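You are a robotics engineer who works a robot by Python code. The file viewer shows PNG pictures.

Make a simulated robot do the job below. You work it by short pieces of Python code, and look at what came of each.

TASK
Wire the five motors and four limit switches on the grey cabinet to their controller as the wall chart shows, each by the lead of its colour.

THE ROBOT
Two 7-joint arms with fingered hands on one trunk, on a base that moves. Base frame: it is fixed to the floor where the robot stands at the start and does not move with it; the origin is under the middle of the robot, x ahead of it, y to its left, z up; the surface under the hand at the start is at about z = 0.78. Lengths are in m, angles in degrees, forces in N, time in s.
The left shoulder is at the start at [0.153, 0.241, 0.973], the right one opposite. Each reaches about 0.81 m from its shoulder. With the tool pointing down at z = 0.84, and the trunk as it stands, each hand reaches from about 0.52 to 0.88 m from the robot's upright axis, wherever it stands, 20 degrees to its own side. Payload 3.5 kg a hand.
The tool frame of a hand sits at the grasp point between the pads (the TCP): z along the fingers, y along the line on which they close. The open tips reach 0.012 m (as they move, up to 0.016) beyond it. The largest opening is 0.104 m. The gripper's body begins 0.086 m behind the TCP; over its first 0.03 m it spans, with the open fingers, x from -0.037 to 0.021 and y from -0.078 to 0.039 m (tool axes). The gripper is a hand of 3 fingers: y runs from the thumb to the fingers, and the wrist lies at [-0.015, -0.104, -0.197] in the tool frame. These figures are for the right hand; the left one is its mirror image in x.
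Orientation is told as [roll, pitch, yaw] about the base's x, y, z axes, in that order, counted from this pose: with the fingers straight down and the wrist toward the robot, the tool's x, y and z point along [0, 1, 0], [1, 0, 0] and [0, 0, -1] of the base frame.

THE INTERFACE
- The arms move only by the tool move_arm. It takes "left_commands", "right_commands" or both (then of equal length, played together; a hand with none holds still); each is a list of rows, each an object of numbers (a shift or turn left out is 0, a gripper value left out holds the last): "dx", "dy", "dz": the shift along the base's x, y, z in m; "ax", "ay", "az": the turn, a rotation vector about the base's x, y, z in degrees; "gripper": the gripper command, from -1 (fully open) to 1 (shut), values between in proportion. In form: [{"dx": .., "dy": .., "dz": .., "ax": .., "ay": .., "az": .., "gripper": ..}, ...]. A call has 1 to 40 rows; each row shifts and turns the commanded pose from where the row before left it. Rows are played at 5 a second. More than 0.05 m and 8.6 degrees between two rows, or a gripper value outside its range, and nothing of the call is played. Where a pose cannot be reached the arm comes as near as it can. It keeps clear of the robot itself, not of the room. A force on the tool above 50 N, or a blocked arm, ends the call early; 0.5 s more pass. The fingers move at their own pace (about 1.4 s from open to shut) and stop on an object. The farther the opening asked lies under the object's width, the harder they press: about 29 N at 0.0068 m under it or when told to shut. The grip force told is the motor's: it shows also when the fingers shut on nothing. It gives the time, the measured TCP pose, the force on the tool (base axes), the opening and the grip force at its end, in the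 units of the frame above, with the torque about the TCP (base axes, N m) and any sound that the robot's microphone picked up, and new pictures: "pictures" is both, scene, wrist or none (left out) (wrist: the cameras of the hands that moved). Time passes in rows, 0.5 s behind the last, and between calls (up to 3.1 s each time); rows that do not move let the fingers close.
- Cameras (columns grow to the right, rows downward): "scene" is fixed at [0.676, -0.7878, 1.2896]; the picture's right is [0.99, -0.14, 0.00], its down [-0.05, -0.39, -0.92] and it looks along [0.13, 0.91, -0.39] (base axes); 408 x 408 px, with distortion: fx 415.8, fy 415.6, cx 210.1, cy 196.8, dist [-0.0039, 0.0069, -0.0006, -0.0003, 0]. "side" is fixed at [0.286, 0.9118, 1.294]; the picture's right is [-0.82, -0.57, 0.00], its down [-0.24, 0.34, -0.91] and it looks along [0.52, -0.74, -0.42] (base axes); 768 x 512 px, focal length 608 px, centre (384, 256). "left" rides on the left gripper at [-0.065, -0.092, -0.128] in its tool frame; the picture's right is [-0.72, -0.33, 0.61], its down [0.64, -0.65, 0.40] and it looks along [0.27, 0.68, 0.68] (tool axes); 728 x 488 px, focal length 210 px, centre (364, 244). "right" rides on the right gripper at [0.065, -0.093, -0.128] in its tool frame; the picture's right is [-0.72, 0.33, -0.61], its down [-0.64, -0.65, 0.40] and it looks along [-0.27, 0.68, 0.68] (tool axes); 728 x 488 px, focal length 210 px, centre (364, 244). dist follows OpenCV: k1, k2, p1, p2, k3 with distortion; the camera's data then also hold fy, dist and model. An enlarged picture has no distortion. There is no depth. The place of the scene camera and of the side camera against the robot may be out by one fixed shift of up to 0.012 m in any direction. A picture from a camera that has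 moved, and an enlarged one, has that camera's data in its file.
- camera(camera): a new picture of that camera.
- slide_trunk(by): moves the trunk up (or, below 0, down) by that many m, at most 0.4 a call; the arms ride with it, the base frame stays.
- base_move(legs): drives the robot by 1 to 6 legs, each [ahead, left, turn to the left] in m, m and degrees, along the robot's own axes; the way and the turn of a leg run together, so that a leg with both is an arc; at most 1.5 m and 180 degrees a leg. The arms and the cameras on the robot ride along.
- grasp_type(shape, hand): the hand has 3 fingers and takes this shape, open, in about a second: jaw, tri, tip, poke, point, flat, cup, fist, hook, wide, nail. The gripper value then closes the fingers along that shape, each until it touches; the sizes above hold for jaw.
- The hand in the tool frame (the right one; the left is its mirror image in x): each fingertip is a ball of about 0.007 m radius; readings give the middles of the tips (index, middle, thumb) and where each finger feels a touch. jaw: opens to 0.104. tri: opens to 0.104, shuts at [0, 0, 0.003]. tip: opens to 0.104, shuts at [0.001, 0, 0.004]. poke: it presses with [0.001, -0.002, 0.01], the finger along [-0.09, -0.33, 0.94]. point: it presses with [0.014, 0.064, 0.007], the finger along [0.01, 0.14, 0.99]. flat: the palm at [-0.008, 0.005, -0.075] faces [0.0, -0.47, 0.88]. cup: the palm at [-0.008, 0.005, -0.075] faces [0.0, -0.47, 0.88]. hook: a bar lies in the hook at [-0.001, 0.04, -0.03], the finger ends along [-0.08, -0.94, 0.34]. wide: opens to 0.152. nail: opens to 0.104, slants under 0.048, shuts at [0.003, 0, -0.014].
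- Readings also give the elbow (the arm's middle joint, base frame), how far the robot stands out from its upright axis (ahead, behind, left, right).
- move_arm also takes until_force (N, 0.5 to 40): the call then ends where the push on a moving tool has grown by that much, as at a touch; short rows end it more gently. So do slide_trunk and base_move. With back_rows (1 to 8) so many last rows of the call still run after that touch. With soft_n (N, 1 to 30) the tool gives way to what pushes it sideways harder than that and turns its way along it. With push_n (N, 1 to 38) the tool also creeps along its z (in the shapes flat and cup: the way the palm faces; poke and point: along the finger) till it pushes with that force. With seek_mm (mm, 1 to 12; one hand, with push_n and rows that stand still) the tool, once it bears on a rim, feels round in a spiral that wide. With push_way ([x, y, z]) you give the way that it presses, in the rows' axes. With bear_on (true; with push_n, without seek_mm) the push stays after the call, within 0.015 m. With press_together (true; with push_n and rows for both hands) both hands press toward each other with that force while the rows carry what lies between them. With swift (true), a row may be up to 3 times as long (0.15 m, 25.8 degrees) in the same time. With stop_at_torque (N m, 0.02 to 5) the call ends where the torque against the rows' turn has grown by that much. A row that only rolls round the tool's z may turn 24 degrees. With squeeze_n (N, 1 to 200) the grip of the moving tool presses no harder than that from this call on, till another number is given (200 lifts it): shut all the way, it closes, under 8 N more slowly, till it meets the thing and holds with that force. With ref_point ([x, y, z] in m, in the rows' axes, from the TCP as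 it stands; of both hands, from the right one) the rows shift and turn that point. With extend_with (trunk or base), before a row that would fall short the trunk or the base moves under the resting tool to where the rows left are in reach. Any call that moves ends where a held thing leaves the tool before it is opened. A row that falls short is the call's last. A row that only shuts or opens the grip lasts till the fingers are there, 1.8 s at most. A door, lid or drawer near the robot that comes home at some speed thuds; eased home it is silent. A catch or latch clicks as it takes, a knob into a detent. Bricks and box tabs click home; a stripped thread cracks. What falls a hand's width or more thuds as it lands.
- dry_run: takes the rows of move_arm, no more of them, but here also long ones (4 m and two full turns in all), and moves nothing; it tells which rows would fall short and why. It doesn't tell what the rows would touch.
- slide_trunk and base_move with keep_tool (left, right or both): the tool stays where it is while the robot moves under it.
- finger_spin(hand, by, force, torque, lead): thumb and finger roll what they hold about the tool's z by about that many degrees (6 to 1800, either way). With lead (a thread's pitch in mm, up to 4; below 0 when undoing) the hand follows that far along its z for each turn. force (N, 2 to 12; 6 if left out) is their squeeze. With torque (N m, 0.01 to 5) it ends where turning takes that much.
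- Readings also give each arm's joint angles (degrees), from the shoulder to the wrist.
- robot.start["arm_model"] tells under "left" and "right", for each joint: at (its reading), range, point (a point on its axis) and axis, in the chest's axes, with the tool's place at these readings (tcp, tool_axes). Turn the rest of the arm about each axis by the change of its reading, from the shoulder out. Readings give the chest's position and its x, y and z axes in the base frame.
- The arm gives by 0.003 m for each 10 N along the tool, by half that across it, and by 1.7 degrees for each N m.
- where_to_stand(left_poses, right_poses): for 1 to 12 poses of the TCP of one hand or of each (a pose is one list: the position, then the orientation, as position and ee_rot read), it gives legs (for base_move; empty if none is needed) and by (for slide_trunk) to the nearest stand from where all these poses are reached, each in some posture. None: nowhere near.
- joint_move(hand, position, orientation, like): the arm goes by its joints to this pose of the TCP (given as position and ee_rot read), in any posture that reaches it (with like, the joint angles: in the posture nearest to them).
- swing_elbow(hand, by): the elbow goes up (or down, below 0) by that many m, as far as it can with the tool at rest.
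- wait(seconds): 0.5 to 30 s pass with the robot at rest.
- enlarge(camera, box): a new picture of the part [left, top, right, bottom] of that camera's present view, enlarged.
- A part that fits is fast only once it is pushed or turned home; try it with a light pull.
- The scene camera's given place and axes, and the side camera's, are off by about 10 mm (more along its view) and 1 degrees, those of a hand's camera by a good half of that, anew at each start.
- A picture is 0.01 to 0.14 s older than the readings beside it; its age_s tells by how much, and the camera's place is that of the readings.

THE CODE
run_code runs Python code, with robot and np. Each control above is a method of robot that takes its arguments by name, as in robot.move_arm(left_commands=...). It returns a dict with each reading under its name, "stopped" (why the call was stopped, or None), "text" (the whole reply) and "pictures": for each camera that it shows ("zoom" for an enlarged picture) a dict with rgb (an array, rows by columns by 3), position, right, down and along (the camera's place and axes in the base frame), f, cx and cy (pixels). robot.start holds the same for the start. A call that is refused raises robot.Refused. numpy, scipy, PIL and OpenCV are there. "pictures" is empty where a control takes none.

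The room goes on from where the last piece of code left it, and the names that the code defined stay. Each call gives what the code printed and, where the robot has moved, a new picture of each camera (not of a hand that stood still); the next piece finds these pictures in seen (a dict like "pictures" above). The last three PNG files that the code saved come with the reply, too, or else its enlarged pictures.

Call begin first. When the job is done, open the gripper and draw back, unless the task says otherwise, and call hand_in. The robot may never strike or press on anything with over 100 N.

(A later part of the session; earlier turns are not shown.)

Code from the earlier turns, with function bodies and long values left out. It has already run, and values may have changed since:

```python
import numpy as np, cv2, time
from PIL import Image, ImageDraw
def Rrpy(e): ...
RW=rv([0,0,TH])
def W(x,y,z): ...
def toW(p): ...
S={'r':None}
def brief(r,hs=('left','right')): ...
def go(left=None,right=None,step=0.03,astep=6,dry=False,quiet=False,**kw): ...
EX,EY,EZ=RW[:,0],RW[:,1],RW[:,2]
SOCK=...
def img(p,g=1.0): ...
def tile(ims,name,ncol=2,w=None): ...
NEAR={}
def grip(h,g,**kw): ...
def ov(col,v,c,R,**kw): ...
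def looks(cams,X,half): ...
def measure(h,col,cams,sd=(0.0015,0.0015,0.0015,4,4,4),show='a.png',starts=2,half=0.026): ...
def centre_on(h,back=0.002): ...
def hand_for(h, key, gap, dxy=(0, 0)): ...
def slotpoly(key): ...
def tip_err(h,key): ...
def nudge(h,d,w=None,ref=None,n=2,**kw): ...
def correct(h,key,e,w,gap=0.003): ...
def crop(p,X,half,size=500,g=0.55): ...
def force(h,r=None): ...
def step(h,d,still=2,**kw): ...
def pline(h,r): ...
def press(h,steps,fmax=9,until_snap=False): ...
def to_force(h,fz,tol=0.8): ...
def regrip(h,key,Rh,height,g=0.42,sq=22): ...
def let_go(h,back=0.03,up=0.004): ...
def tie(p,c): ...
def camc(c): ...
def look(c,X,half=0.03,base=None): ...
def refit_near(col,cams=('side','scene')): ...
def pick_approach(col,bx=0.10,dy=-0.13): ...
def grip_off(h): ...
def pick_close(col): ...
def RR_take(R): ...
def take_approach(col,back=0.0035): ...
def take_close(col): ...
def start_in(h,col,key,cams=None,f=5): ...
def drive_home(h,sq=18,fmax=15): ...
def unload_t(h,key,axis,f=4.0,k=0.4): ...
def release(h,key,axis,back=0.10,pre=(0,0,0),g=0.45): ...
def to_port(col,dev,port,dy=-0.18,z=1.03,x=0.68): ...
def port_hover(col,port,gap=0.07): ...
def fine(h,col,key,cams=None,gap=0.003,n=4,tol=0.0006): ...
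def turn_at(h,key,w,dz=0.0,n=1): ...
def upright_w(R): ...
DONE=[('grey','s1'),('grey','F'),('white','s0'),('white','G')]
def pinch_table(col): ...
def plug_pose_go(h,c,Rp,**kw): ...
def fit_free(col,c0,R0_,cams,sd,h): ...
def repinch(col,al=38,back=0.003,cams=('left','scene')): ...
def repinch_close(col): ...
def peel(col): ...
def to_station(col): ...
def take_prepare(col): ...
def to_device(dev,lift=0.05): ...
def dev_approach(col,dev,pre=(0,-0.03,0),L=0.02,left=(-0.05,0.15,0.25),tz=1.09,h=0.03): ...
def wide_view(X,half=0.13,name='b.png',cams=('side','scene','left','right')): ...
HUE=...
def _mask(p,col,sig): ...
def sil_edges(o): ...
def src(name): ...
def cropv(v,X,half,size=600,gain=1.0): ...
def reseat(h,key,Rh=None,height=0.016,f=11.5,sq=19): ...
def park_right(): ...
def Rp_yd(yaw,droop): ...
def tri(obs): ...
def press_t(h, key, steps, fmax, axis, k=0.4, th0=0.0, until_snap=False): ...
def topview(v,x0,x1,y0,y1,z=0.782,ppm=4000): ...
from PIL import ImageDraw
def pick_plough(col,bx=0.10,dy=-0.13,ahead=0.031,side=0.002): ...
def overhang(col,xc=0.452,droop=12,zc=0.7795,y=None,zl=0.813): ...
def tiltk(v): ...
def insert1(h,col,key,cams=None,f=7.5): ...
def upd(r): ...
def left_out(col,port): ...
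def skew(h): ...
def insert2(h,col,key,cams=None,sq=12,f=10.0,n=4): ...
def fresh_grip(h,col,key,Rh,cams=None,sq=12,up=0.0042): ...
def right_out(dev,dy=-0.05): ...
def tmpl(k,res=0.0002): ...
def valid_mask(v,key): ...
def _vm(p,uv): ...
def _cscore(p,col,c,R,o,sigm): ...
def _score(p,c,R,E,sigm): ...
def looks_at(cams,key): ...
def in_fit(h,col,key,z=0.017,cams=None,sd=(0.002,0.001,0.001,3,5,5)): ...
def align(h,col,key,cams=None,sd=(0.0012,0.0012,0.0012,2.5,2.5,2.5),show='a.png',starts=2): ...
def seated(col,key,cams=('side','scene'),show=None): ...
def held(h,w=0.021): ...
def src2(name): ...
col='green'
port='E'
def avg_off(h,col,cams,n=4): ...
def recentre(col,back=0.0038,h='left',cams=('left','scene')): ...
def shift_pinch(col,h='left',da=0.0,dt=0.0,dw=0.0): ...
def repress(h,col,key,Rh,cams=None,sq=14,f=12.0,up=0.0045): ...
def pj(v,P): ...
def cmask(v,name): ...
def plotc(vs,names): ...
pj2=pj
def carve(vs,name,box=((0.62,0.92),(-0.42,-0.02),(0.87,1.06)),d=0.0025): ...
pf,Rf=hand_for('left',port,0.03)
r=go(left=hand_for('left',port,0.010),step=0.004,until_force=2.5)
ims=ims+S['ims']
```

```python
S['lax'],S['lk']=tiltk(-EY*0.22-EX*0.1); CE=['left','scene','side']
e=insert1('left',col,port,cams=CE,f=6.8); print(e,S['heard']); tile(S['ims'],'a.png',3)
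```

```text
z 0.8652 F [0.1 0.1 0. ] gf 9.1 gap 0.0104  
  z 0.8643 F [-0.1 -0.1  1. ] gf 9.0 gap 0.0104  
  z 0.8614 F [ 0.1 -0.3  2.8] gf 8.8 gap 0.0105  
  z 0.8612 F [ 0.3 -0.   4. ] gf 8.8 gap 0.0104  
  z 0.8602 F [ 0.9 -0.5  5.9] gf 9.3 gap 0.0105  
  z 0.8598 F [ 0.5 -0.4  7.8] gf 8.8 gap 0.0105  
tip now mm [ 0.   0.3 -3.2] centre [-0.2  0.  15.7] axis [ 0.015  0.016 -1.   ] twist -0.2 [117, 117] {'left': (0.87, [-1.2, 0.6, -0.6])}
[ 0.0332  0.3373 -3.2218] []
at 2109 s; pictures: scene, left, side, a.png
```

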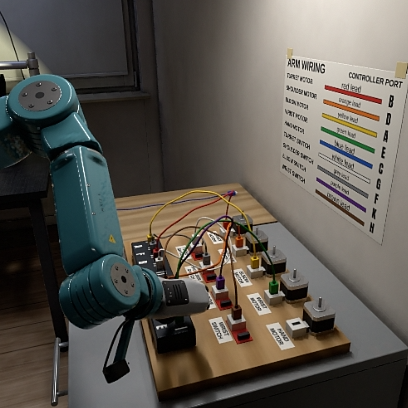

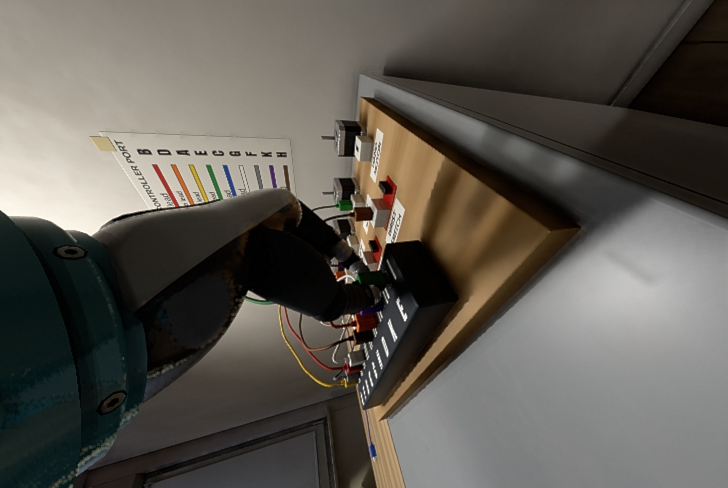

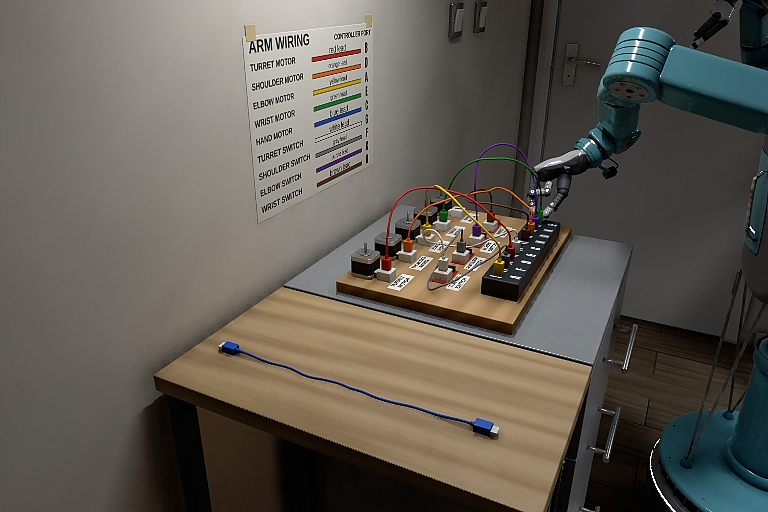

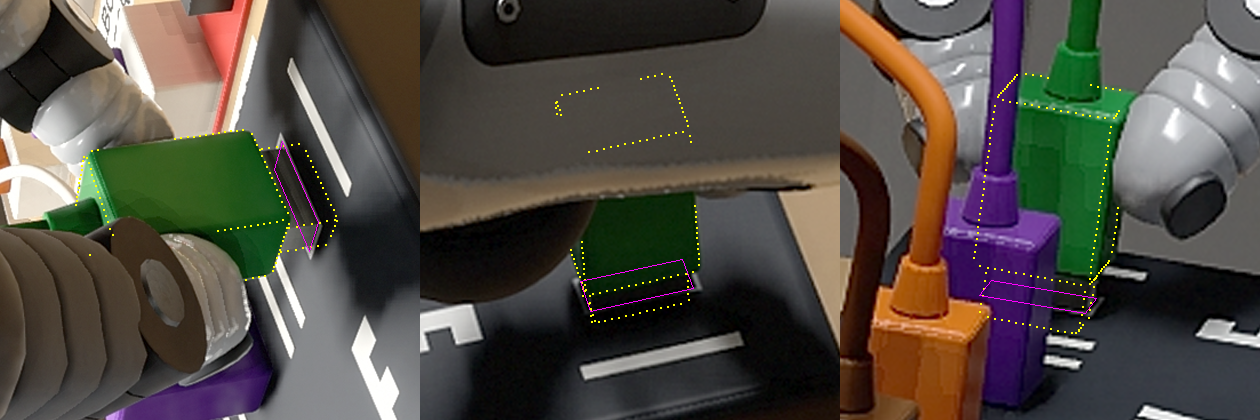

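```python
e=insert2('left',col,port,cams=CE,sq=11,f=9.2,n=3); print(e,S['ok']); tile(S['ims'][-6:],'a.png',3); brief(S['r'],['left'])
```

```text
left tips [[-0.002, 0.0119, 0.0036], [0.0078, -0.0014, -0.059], [0.0004, -0.0117, 0.0026]] gap 0.0114 gf 10.9 F [-0.1, -0.2, 7.5] {'left_touch': [[-0.0004, 0.0067, 0.0043], None, [0.0002, -0.0066, 0.0032]]}
  z 0.8595 F [-0.1 -0.4  8.6] gf 10.7 gap 0.0113  
  z 0.8591 F [ 0.1 -0.3  8.4] gf 10.9 gap 0.0113  
  z 0.8575 F [-0.  -0.6 10.4] gf 11.5 gap 0.0109  
tip now mm [-0.   0.4 -4.1] centre [-0.1 -0.1 14.8] axis [ 0.005  0.027 -1.   ] twist -0.6 [108, 108] {'left': (0.88, [-0.6, 0.3, -0.3])}
  z 0.8555 F [-0.4 -0.3  7.9] gf 10.8 gap 0.01  
   << heard snap >>
  z 0.8565 F [-0.8  0.3  6.8] gf 10.9 gap 0.0099 snap 
heard True
  z 0.8547 F [-0.9 -0.1  8.1] gf 11.7 gap 0.0099  
  z 0.8549 F [-0.3  0.7  8.9] gf 10.9 gap 0.0099  
  z 0.8548 F [-1.2  0.7 10.6] gf 11.5 gap 0.0099  
tip now mm [ 0.9  3.3 -7.1] centre [ 0.4  2.7 11.8] axis [ 0.028  0.034 -0.999] twist 4.8 [90, 90] {'left': (0.52, [-0.0, -0.4, -0.9])}
tips [[11.3, -2.5, 14.8], [-12.8, -2.3, 14.6]]
[ 0.9378  3.3298 -7.0791] True
left W [ 0.6583 -0.3311  0.8548] rpyW [39.4 -3.5  1.1] F [-1.9, 0.8, 9.9] gap 0.0099 gf 11.5 q [119.9, 14.3, -124.5, 108.4, 56.3, -95.3, 86.5] elbW [ 0.51 -0.21  1.16]
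at 2116 s; pictures: scene, left, side, a.png
```

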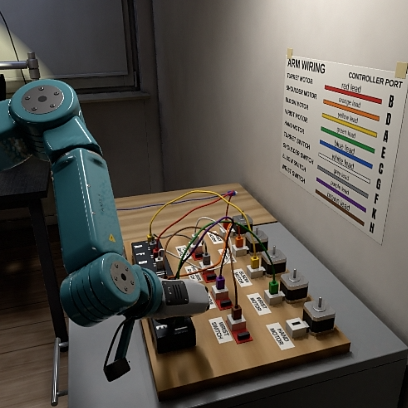

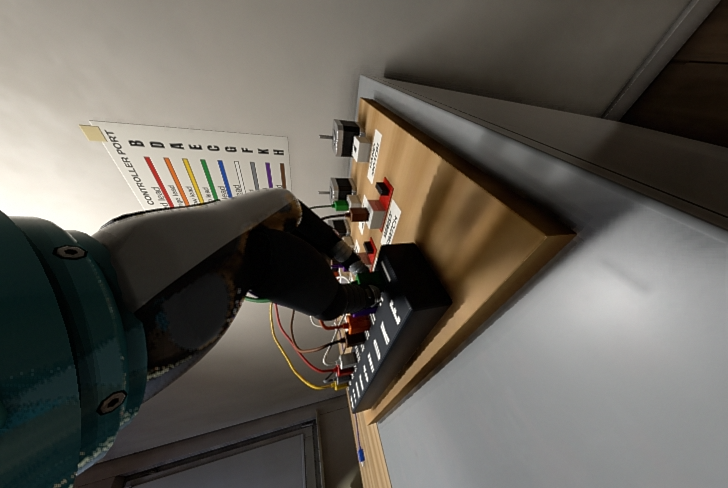

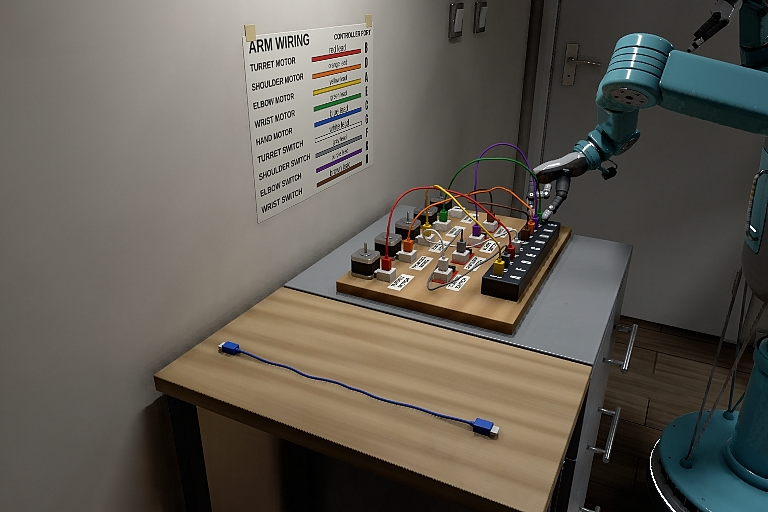

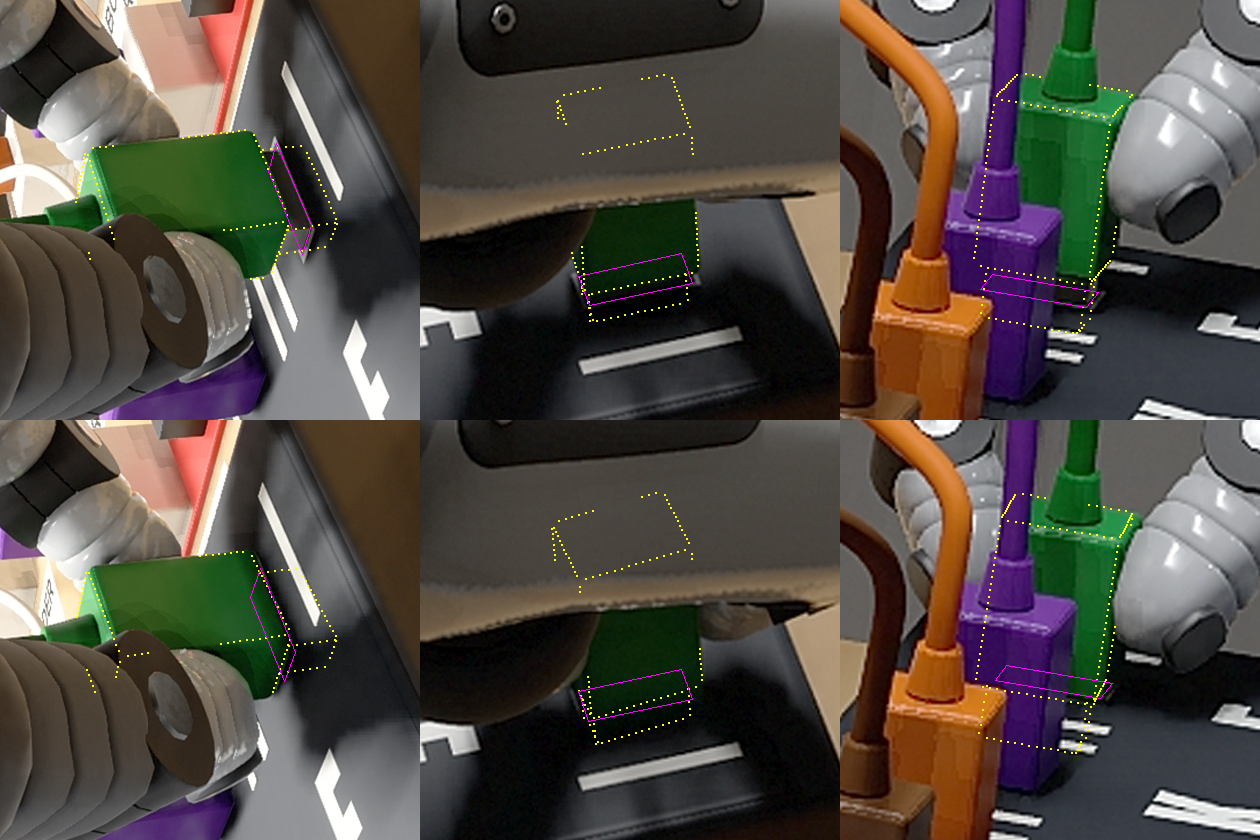

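```python
left_out(col,port); DONE.append((col,port)); ims=[]
for c_,k_ in [('green','E'),('purple','K'),('green','m3')]: ims+=seated(c_,k_)
tile(ims,'a.png',4)
```

```text
z 0.855 F [0.6 0.5 5.2] gf 11.3 gap 0.0098  
  z 0.8559 F [0.6 0.3 1.9] gf 11.0 gap 0.0097  
left tips [[-0.001, 0.0172, 0.0042], [0.0085, -0.0027, -0.0514], [-0.0016, -0.0174, 0.0027]] gap 0.019 gf 0.0 F [1.1, -0.1, -0.1] {}
left W [ 0.5603 -0.2954  1.1192] rpyW [15.2 -0.4 -0.2] F [0.4, -0.2, 1.1] gap 0.0191 gf 0.0 q [155.6, 45.2, -100.1, 121.7, 95.0, -96.4, 66.1] elbW [ 0.36 -0.07  1.27]
seat green E centre-socket mm [ 0.14 -0.07 10.69] proud -0.21 rot [-0.2 -1.9  0.3] score 123
seat purple K centre-socket mm [-0.06 -0.21 10.74] proud -0.16 rot [ 0.6 -1.7 -0.4] score 103
seat green m3 centre-socket mm [-0.04  0.38 11.26] proud 0.36 rot [-1.3  1.3  0.7] score 111
at 2130 s; pictures: scene, left, side, a.png
```

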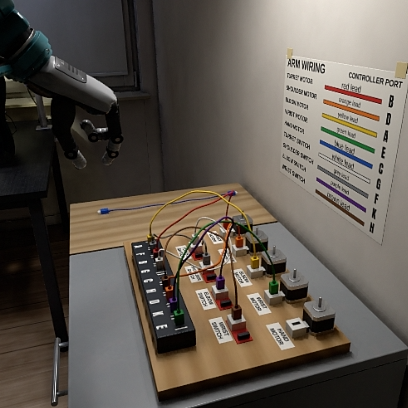

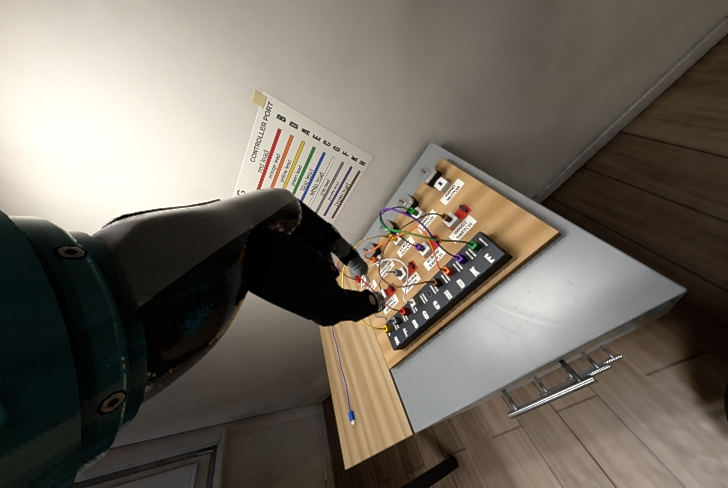

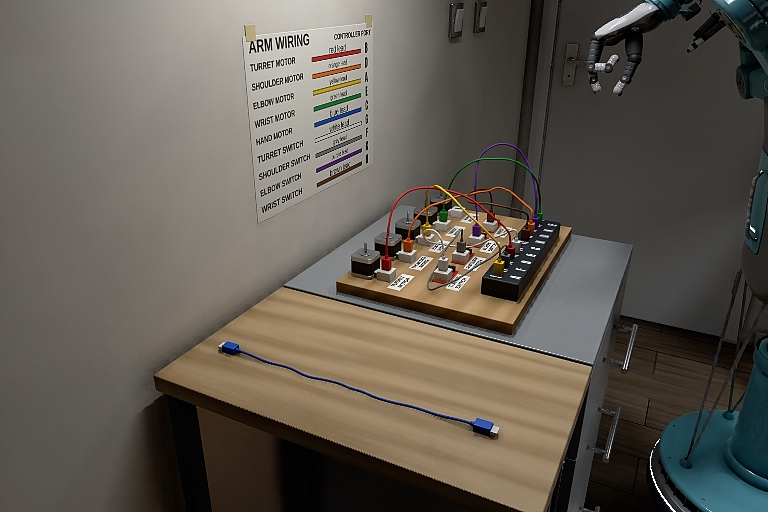

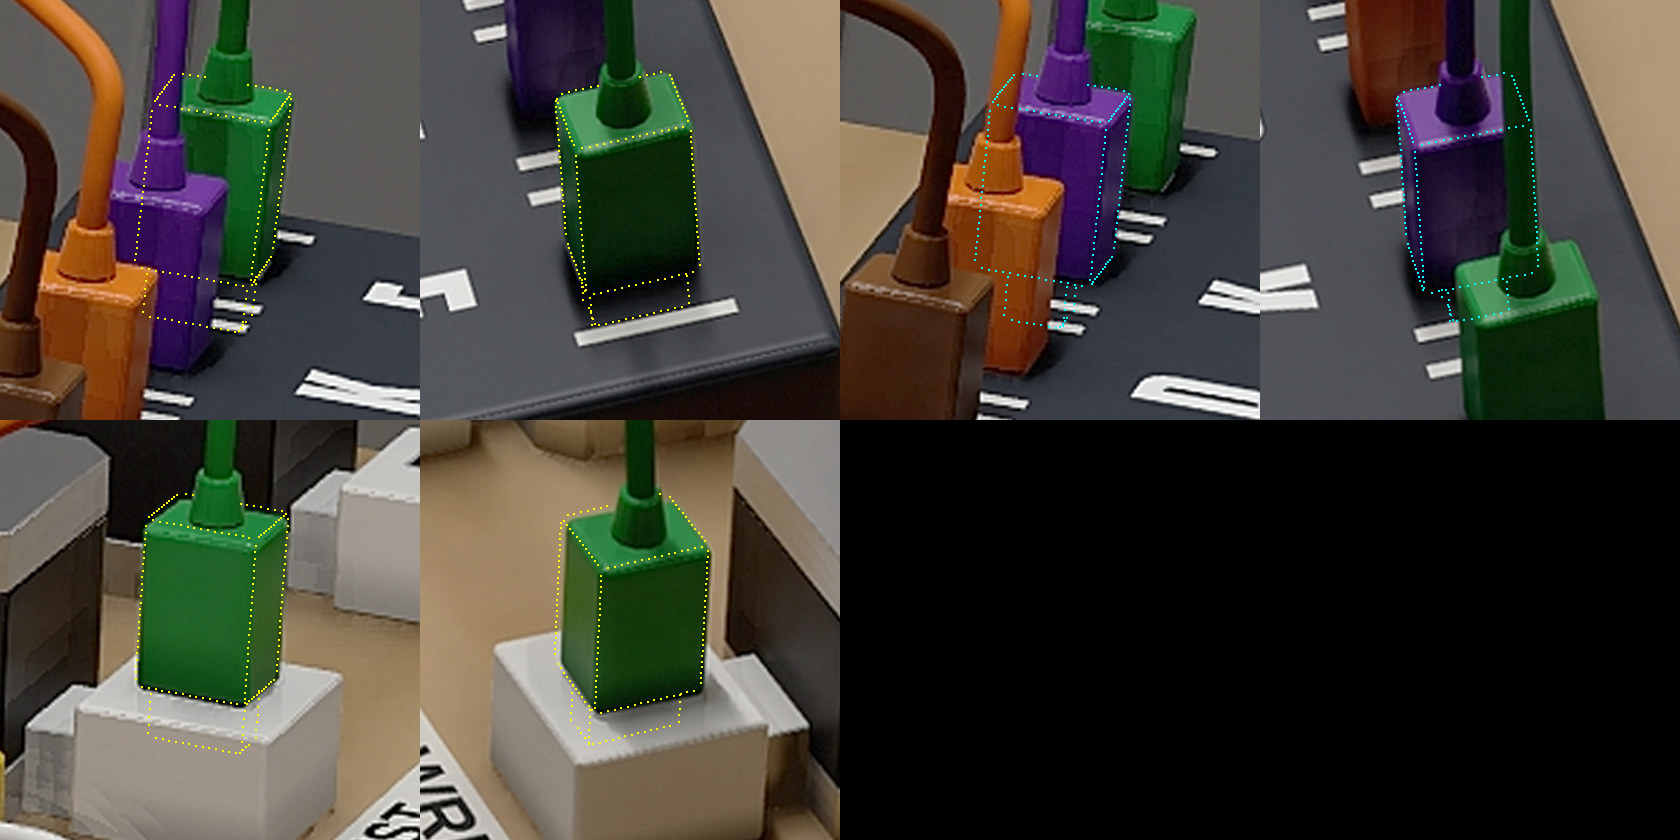

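```python
col='blue'; dev='m4'; port='C'
o=refit_near(col); print(np.round(toW(NEAR[col][1][:,0]),3))
vs=looks(['side','scene','left'],W(0.75,-0.24,0.92),0.17)
def plotc(vs,names):
    im=Image.new('RGB',(1400,660),'white'); dr=ImageDraw.Draw(im); s=1500
    for k,p in SOCK.items():
        q=toW(p); dr.text(((0-q[1])*s,(0.95-q[0])*s),k,fill='black')
    for z in (0.85,0.9,0.95,1.0): dr.line([680,(1.1-z)*s,1400,(1.1-z)*s],fill=(220,220,220)); dr.text((682,(1.1-z)*s),str(z),fill='black')
    for n in names:
        g=carve(vs,n)
        for q in g:
            x,y=(0-q[1])*s,(0.95-q[0])*s; dr.ellipse([x-1.5,y-1.5,x+1.5,y+1.5],fill=n); x,y=720+(q[0]-0.6)*s,(1.1-q[2])*s; dr.ellipse([x-1.5,y-1.5,x+1.5,y+1.5],fill=n)
        if len(g): print(n,len(g),'top',np.round(g[g[:,2]>g[:,2].max()-0.006].mean(0),3))
    im.save('b.png')
plotc(vs[:2],['purple','green','orange']); tile([img(v,1.0) for v in vs],'a.png',2)
```

```text
blue [0.5729 0.2704 0.7858] moved [-0.1  0.1  0. ] score 144
[-1.    -0.025  0.003]
purple 318 top [ 0.73  -0.229  1.006]
green 928 top [ 0.736 -0.268  0.975]
orange 542 top [ 0.746 -0.145  0.95 ]
at 2130 s; pictures: b.png, a.png
```

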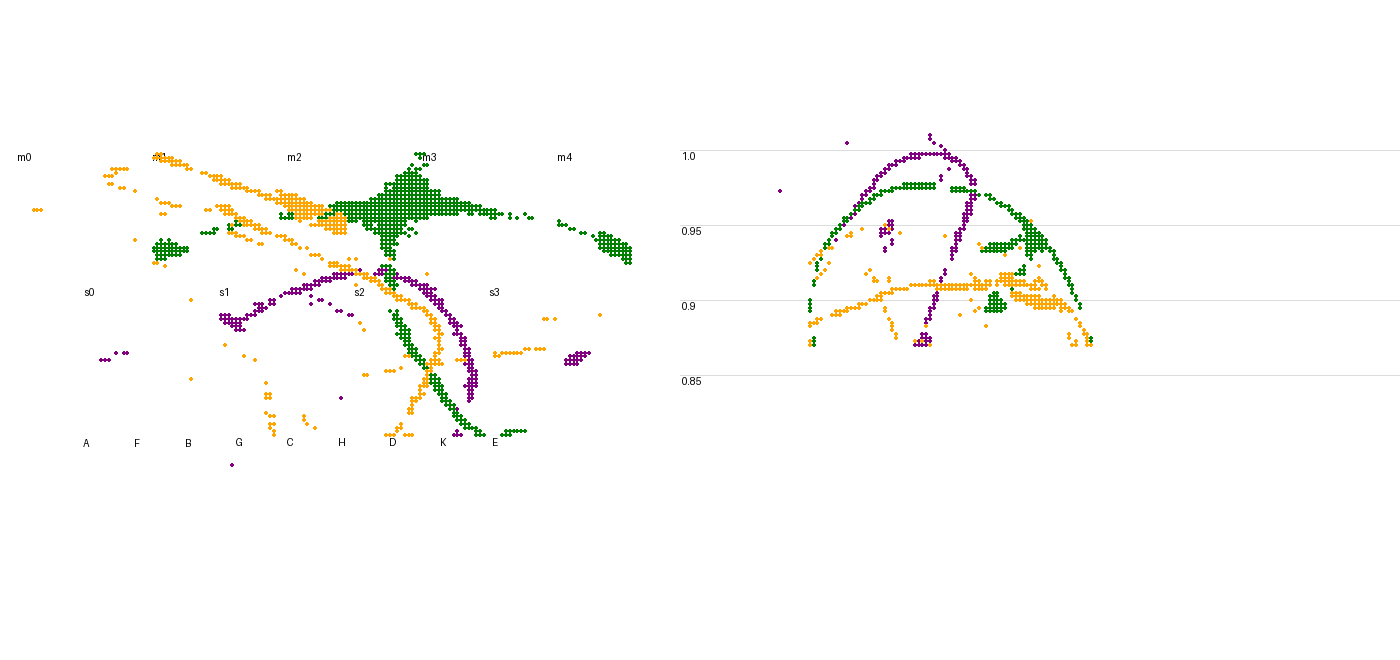

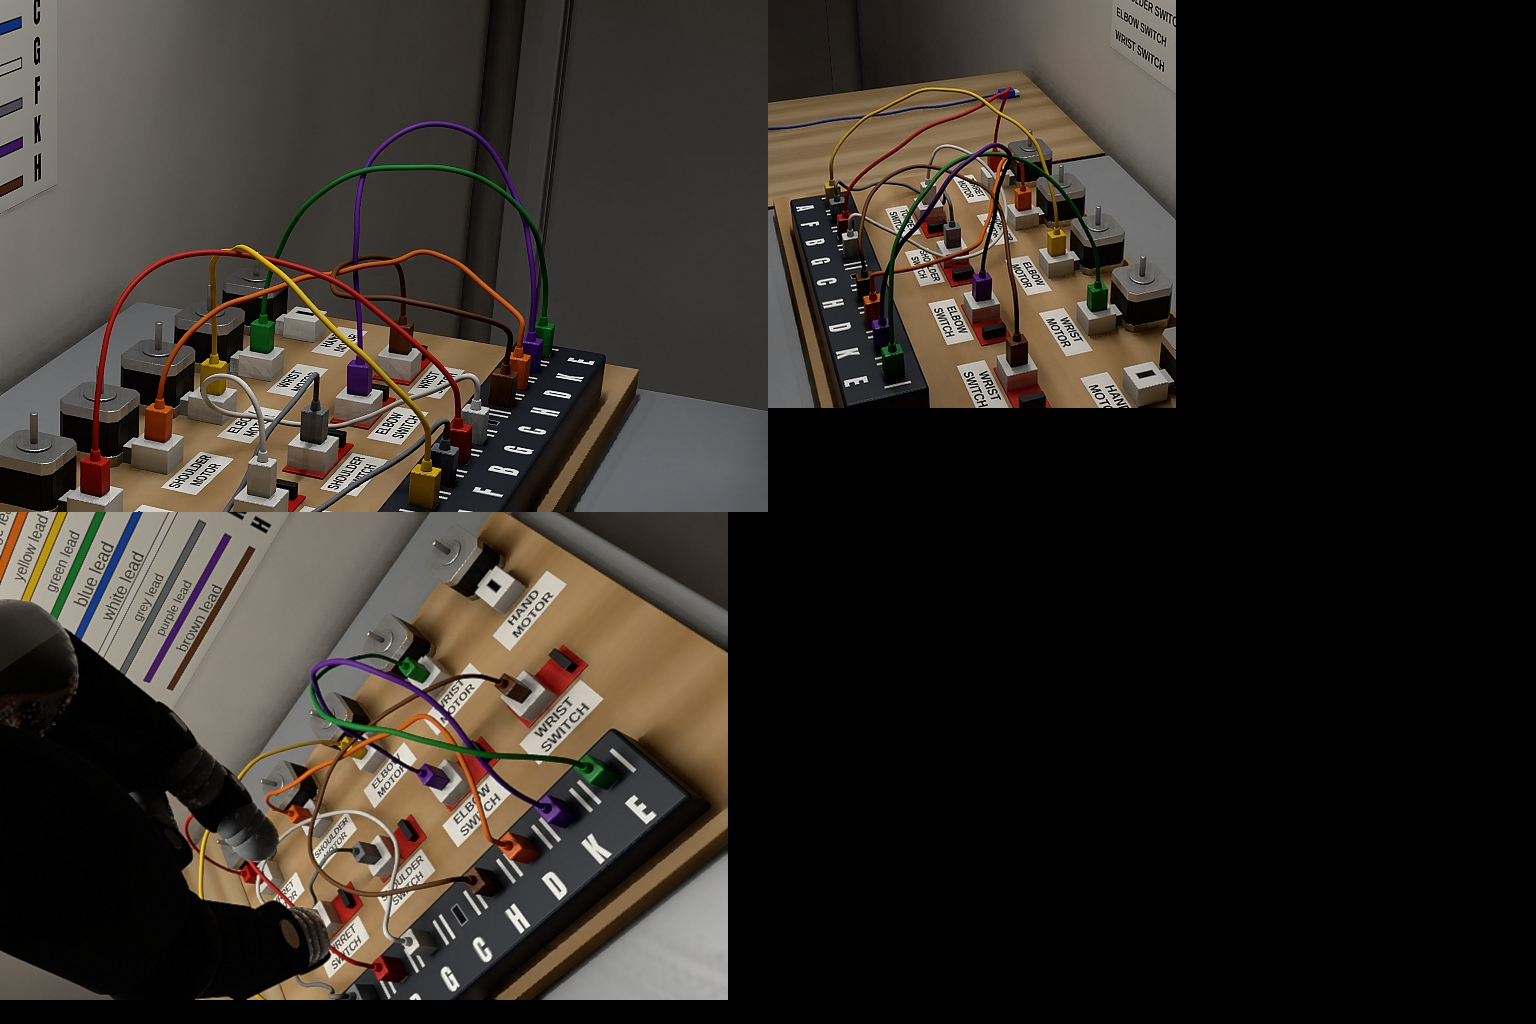

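```python
from scipy.optimize import least_squares
def trace(vs,name,k0,k1,init,N=24,thr=0.5):
    dts=[]
    for v in vs:
        m=(cmask(v,name)>thr) if name in HUE else None
        dts.append(cv2.distanceTransform((~m).astype('uint8'),cv2.DIST_L2,3))
    return dts
print(HUE)
vs=looks(['side','scene','left'],W(0.69,-0.20,0.89),0.075)
def carve2(vs,name,box,d=0.0015,thr=0.4):
    g=np.stack(np.meshgrid(*[np.arange(a,b,d) for a,b in box],indexing='ij'),-1).reshape(-1,3); P=g@np.array([EX,EY,EZ]); ok=np.ones(len(P),bool)
    for v in vs:
        m=cv2.dilate((cmask(v,name)>thr).astype('uint8'),np.ones((5,5),'uint8'))>0; U,V=pj2(v,P); U=np.round(U).astype(int); V=np.round(V).astype(int)
        ins=(U>=0)&(U<m.shape[1])&(V>=0)&(V<m.shape[0]); o=np.zeros(len(P),bool); o[ins]=m[V[ins],U[ins]]; ok&=o
    return g[ok]
g=carve2(vs,'brown',((0.64,0.78),(-0.26,-0.12),(0.868,0.95)))
for x in np.arange(0.65,0.77,0.01):
    s=g[(g[:,0]>=x)&(g[:,0]<x+0.01)]
    if len(s): print(round(x,2),len(s),np.round(np.median(s,0),3),np.round(s.std(0),3))
tile([img(v,1.0) for v in vs],'a.png',2)
```

```text
{'red': (2, 14, 0.62), 'orange': (19, 9, 0.72), 'yellow': (47, 9, 0.72), 'green': (135, 35, 0.5), 'blue': (222, 22, 0.55), 'purple': (275, 28, 0.42), 'brown': (20, 9, 0.5)}
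0.65 224 [ 0.658 -0.228  0.881] [0.003 0.013 0.011]
0.66 270 [ 0.667 -0.197  0.905] [0.003 0.024 0.013]
0.67 240 [ 0.676 -0.18   0.917] [0.003 0.014 0.011]
0.68 254 [ 0.685 -0.173  0.916] [0.003 0.024 0.018]
0.69 338 [ 0.697 -0.164  0.916] [0.003 0.031 0.019]
0.7 281 [ 0.704 -0.143  0.902] [0.002 0.018 0.012]
0.71 217 [ 0.715 -0.159  0.904] [0.003 0.023 0.018]
0.72 101 [ 0.724 -0.159  0.919] [0.003 0.033 0.023]
0.73 50 [ 0.736 -0.161  0.919] [0.002 0.016 0.018]
0.74 74 [ 0.745 -0.191  0.927] [0.003 0.019 0.009]
0.75 196 [ 0.755 -0.197  0.923] [0.003 0.016 0.006]
0.76 243 [ 0.764 -0.198  0.916] [0.002 0.011 0.004]
at 2130 s; pictures: a.png
```

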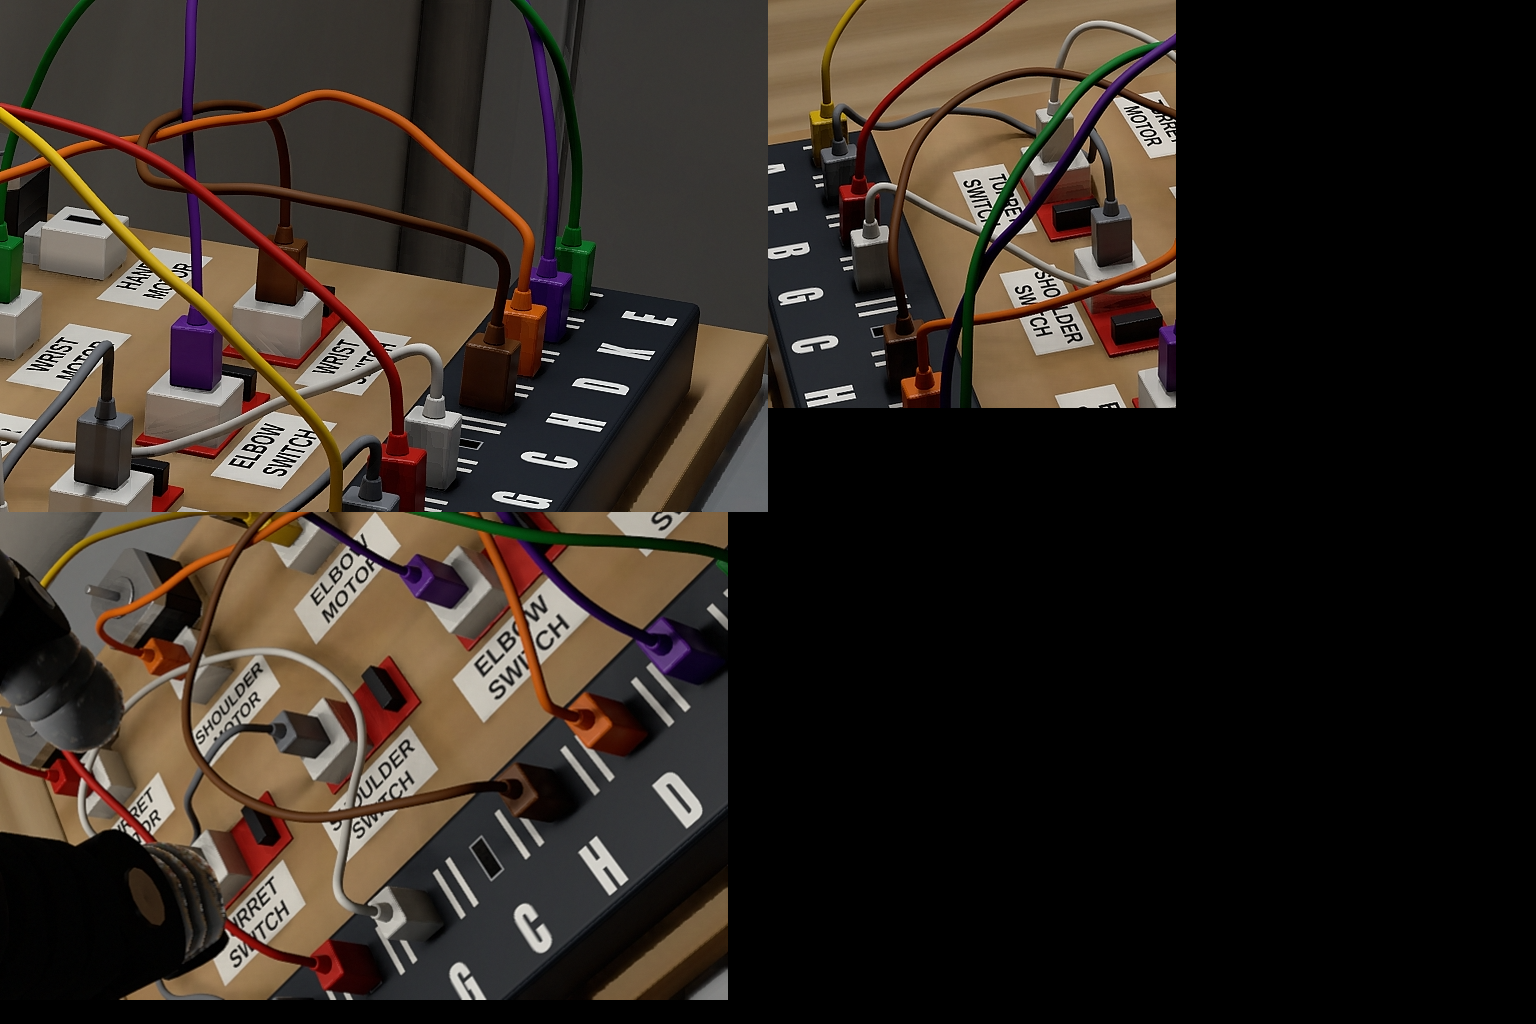

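```python
pick_approach(col)
```

```text
base [0.1239 0.1429 0.2   ] None
left W [0.6041 0.2714 0.9808] rpyW [-44.9  -0.1 -88.4] F [0.2, 0.3, -0.3] gap 0.0191 gf 0.0 q [103.9, 29.4, -86.8, 62.6, 144.5, -98.7, -33.4] elbW [0.5  0.51 1.09]
left tips [[0.0, 0.0213, 0.004], [0.0099, -0.0037, -0.0471], [-0.0004, -0.022, 0.0027]] gap 0.0254 gf 0.1 F [-0.4, -1.2, 1.6] {}
left tips [[-0.0016, 0.0164, 0.0028], [0.0091, -0.0034, -0.0494], [0.0003, -0.0147, 0.0016]] gap 0.0226 gf 0.1 F [0.1, 0.1, -0.1] {}
left W [0.578  0.2687 0.8124] rpyW [-45.3   0.  -88.5] F [0.6, -0.3, -0.8] gap 0.0231 gf 0.0 q [88.7, 29.9, -93.3, 64.2, 138.3, -86.6, -46.7] elbW [0.49 0.51 1.02]
left W [0.576  0.2717 0.793 ] rpyW [-45.3   0.2 -88.4] F [-0.1, -0.2, 2.1] gap 0.0228 gf 0.0 q [86.2, 29.2, -93.1, 62.3, 136.9, -86.2, -48.8] elbW [0.49 0.51 1.01]
STOPPED stopped in row 6 (left hand): the force on the tool changed by as much as was asked; the commanded pose now lies on the row's line, as far along as the tool got
tips-plug [[ -0.4  16.9   5.1]
 [ -0.8 -20.2   6.3]] z [0.7909 0.7921] [[0.0054, 0.0197, 0.0112], None, [0.0053, -0.0208, 0.0118]]
at 2144 s; pictures: scene, right, left, side
```

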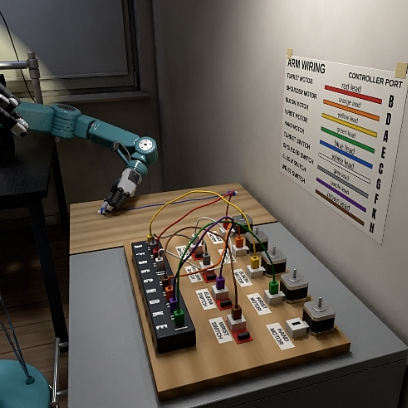

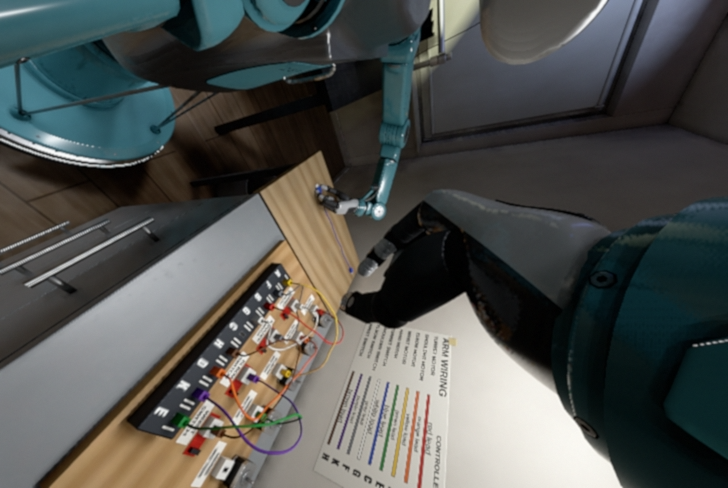

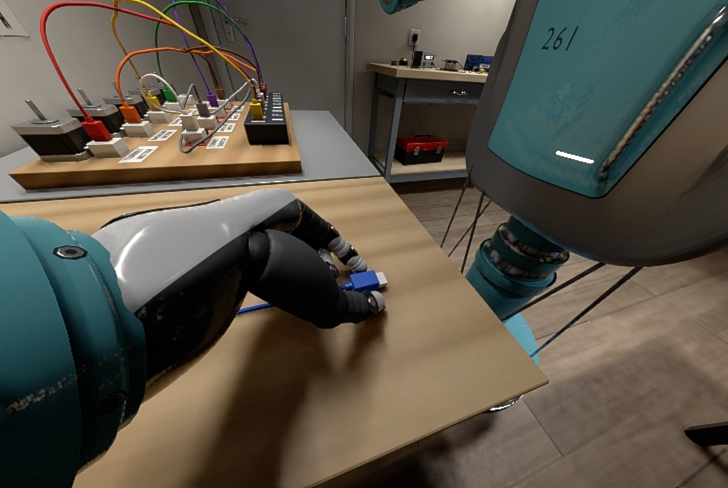

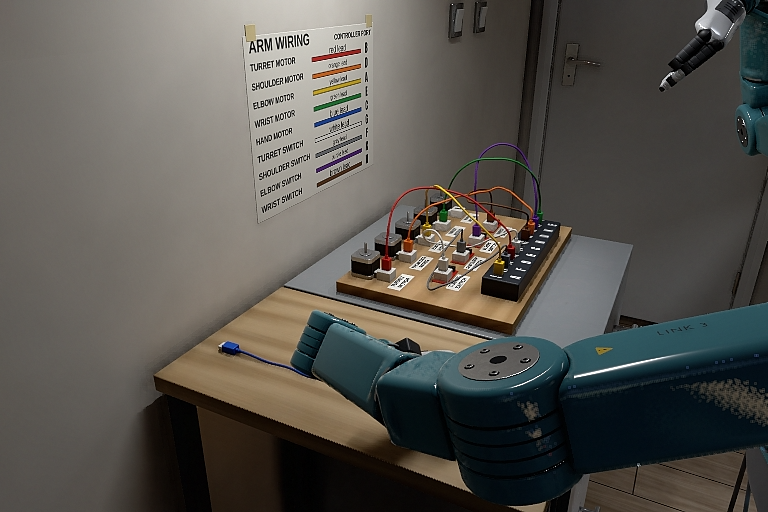

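```python
ims=pinch_table(col); print(held('left')); tile(ims,'a.png',2)
```

```text
left tips [[-0.0001, 0.0144, 0.0053], [0.0086, -0.0044, -0.0475], [-0.0011, -0.014, 0.0041]] gap 0.0095 gf 1.0 F [0.8, -0.1, 2.5] {'left_touch': [[0.003, 0.0121, 0.0093], None, [0.0026, -0.0128, 0.0083]]}
z [0.7885 0.7902]
fit [53.7] d [-0.1  0.7 -0.4  0.  -1.9 -4.6] alt [-0.1  0.7 -0.4  0.  -1.9 -4.6] inhand mm [2.8 0.9 6.8] alpha -46.7 ay -4.7 shifts {}
grip off [ 0.7 -1.1  4.6]
True
at 2147 s; pictures: scene, left, side, a.png
```

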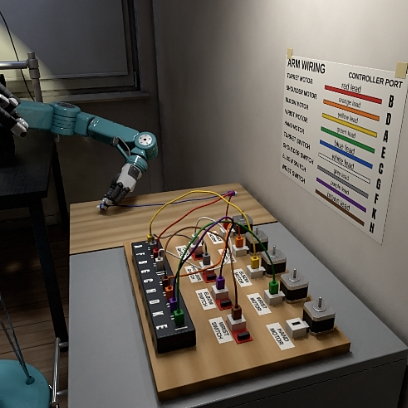

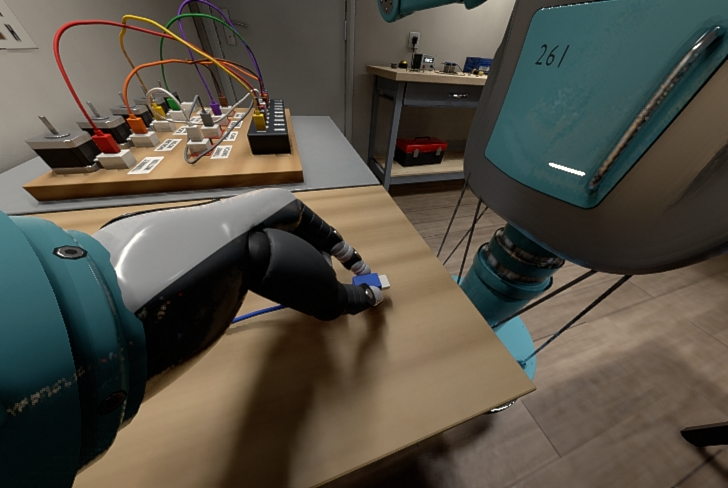

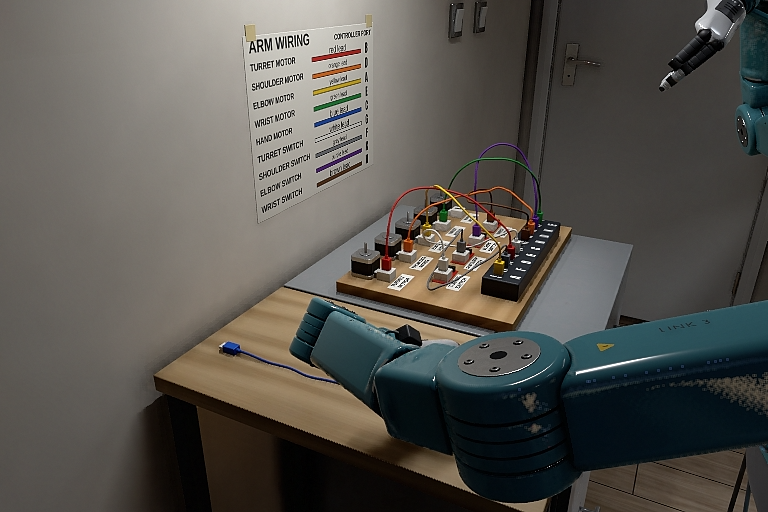

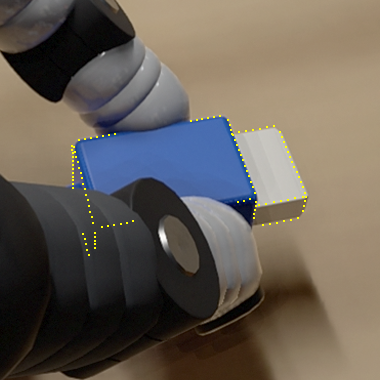

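```python
overhang(col,y=0.25); print(held('left'))
if held('left'):
    grip('left',0.3); step('left',np.zeros(3),4)
    ims=repinch(col,al=33,back=0.0035); tile(ims,'a.png',4)
```

```text
left W [0.4539 0.2521 0.7859] rpyW [-31.4  -0.4 -85.4] F [-0.3, 0.0, 0.2] gap 0.0091 gf 3.4 q [86.4, 50.8, -97.3, 114.1, 118.1, -53.9, -29.8] elbW [0.43 0.6  1.02]
True
left tips [[-0.0005, 0.0255, 0.0036], [0.0089, -0.0042, -0.048], [-0.0001, -0.0261, 0.0029]] gap 0.0358 gf 0.0 F [-0.6, 0.1, 0.4] {}
free [0.4549 0.2525 0.7707] axis [-0.89 -0.03 -0.45] w [ 0.05 -1.   -0.03] [116, 116] {'scene': [-1.2, 0.1, 0.5]}
left W [0.4592 0.2518 0.7742] rpyW [-29.8   1.7 -87. ] F [-0.3, 0.5, -0.3] gap 0.0357 gf 0.1 q [86.6, 48.7, -98.2, 112.3, 115.7, -54.9, -29.4] elbW [0.43 0.59 1.02]
free [0.4547 0.2508 0.7703] axis [-0.89 -0.01 -0.45] w [ 0.04 -1.   -0.04] [125, 125] {'scene': [-1.0, 0.6, 1.5]}
  e (a,w,t) mm [-0.8  1.2 -0.1]
at 2157 s; pictures: scene, left, side, a.png
```

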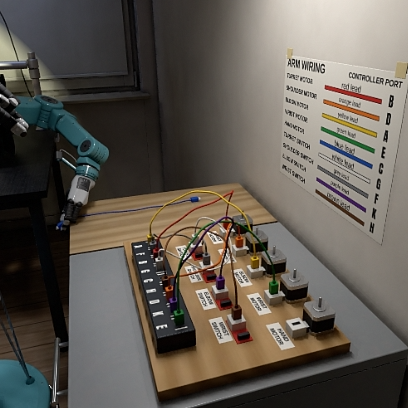

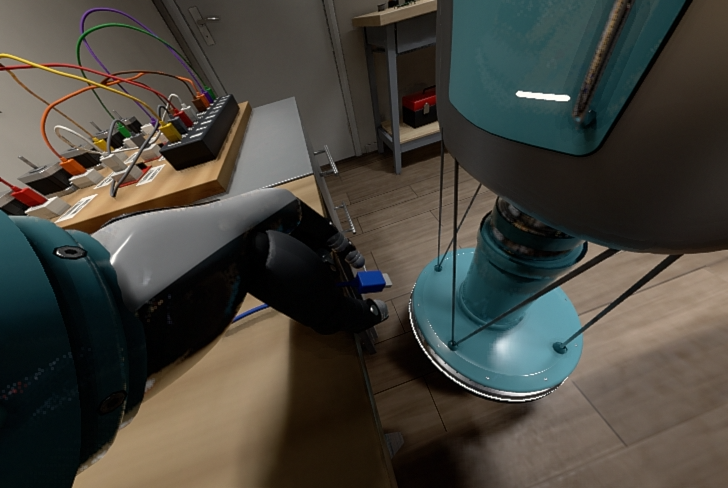

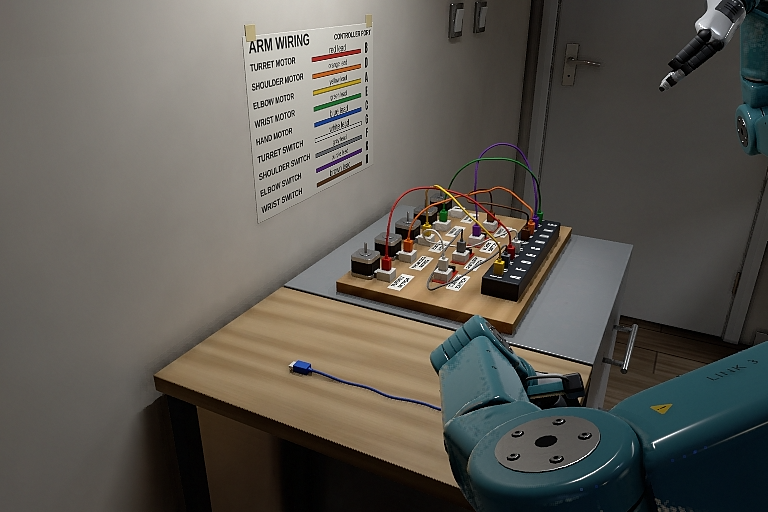

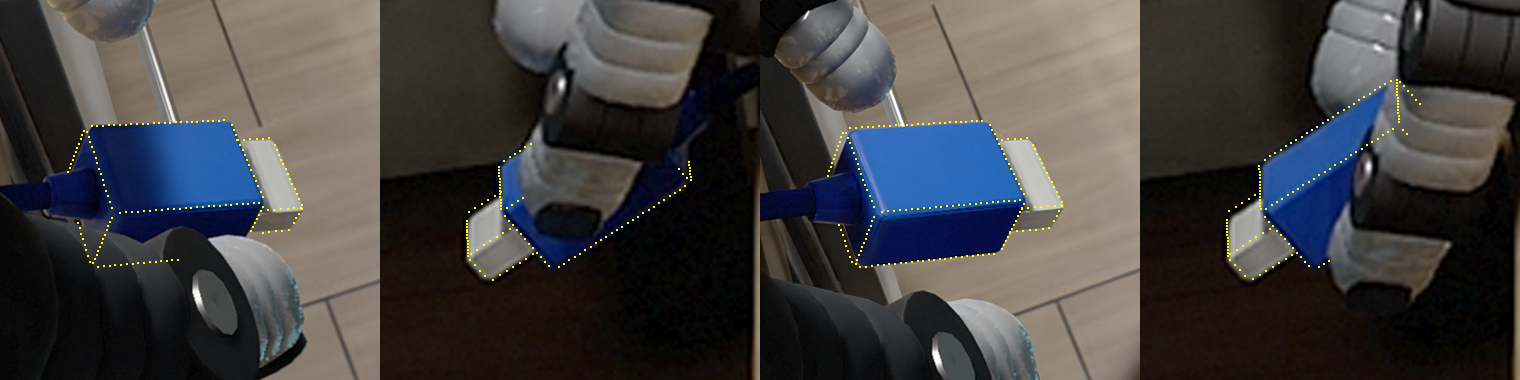

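```python
ims=repinch_close(col); ims+=avg_off('left',col,['left','scene'],n=2); print(held('left')); tile(ims,'a.png',4)
```

```text
left tips [[-0.0014, 0.018, 0.0027], [0.0086, -0.0036, -0.0482], [0.0006, -0.0193, 0.0019]] gap 0.0274 gf 0.0 F [-1.0, 0.1, -1.0] {}
left tips [[-0.0005, 0.0102, 0.004], [0.0088, -0.0029, -0.0523], [0.0005, -0.0144, 0.0037]] gap 0.0114 gf 5.4 F [0.2, -0.2, 0.1] {'left_touch': [[-0.0001, 0.007, 0.0041], None, [0.0006, -0.0081, 0.0031]]}
left tips [[-0.0011, 0.011, 0.004], [0.0087, -0.0022, -0.0589], [-0.0003, -0.013, 0.0016]] gap 0.012 gf 9.0 F [0.2, 0.0, -0.1] {'left_touch': [[-0.0012, 0.0071, 0.0046], None, [0.0, -0.008, 0.0034]]}
fit [105.3, 105.2] d [-0.5 -1.5  0.9  0.  -1.2 -3. ] alt [-0.5 -1.5  1.   0.  -1.2 -3. ] inhand mm [-2.2 -0.7  4.6] alpha -34.0 ay -4.1 shifts {'scene': [-1.0, 0.3, 0.9]}
grip off [-2.3 -0.5 -0.3]
fit [104.3] d [-0.  -0.3  0.1  0.2 -0.   0.7] alt [-0.  -0.3  0.1  0.2 -0.   0.7] inhand mm [-2.3 -1.   4.5] alpha -34.0 ay -3.4 shifts {'scene': [-2.3, 0.1, 0.7]}
fit [110.2] d [ 0.8  0.9 -1.1 -0.3  0.6  0.1] alt [ 0.8  0.9 -1.1 -0.3  0.6  0.1] inhand mm [-1.9 -0.1  5.8] alpha -33.4 ay -3.4 shifts {'scene': [-0.6, 0.1, 0.4]}
[[-1.6, -0.6, -0.8], [-2.4, -1.5, 0.2]] mean [-2.   -1.05 -0.3 ] inhand [-2.1 -0.6  5.1] tips [[-1.1, 11.0, 4.0], [-0.4, -14.0, 3.2]]
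True
at 2163 s; pictures: scene, left, side, a.png
```

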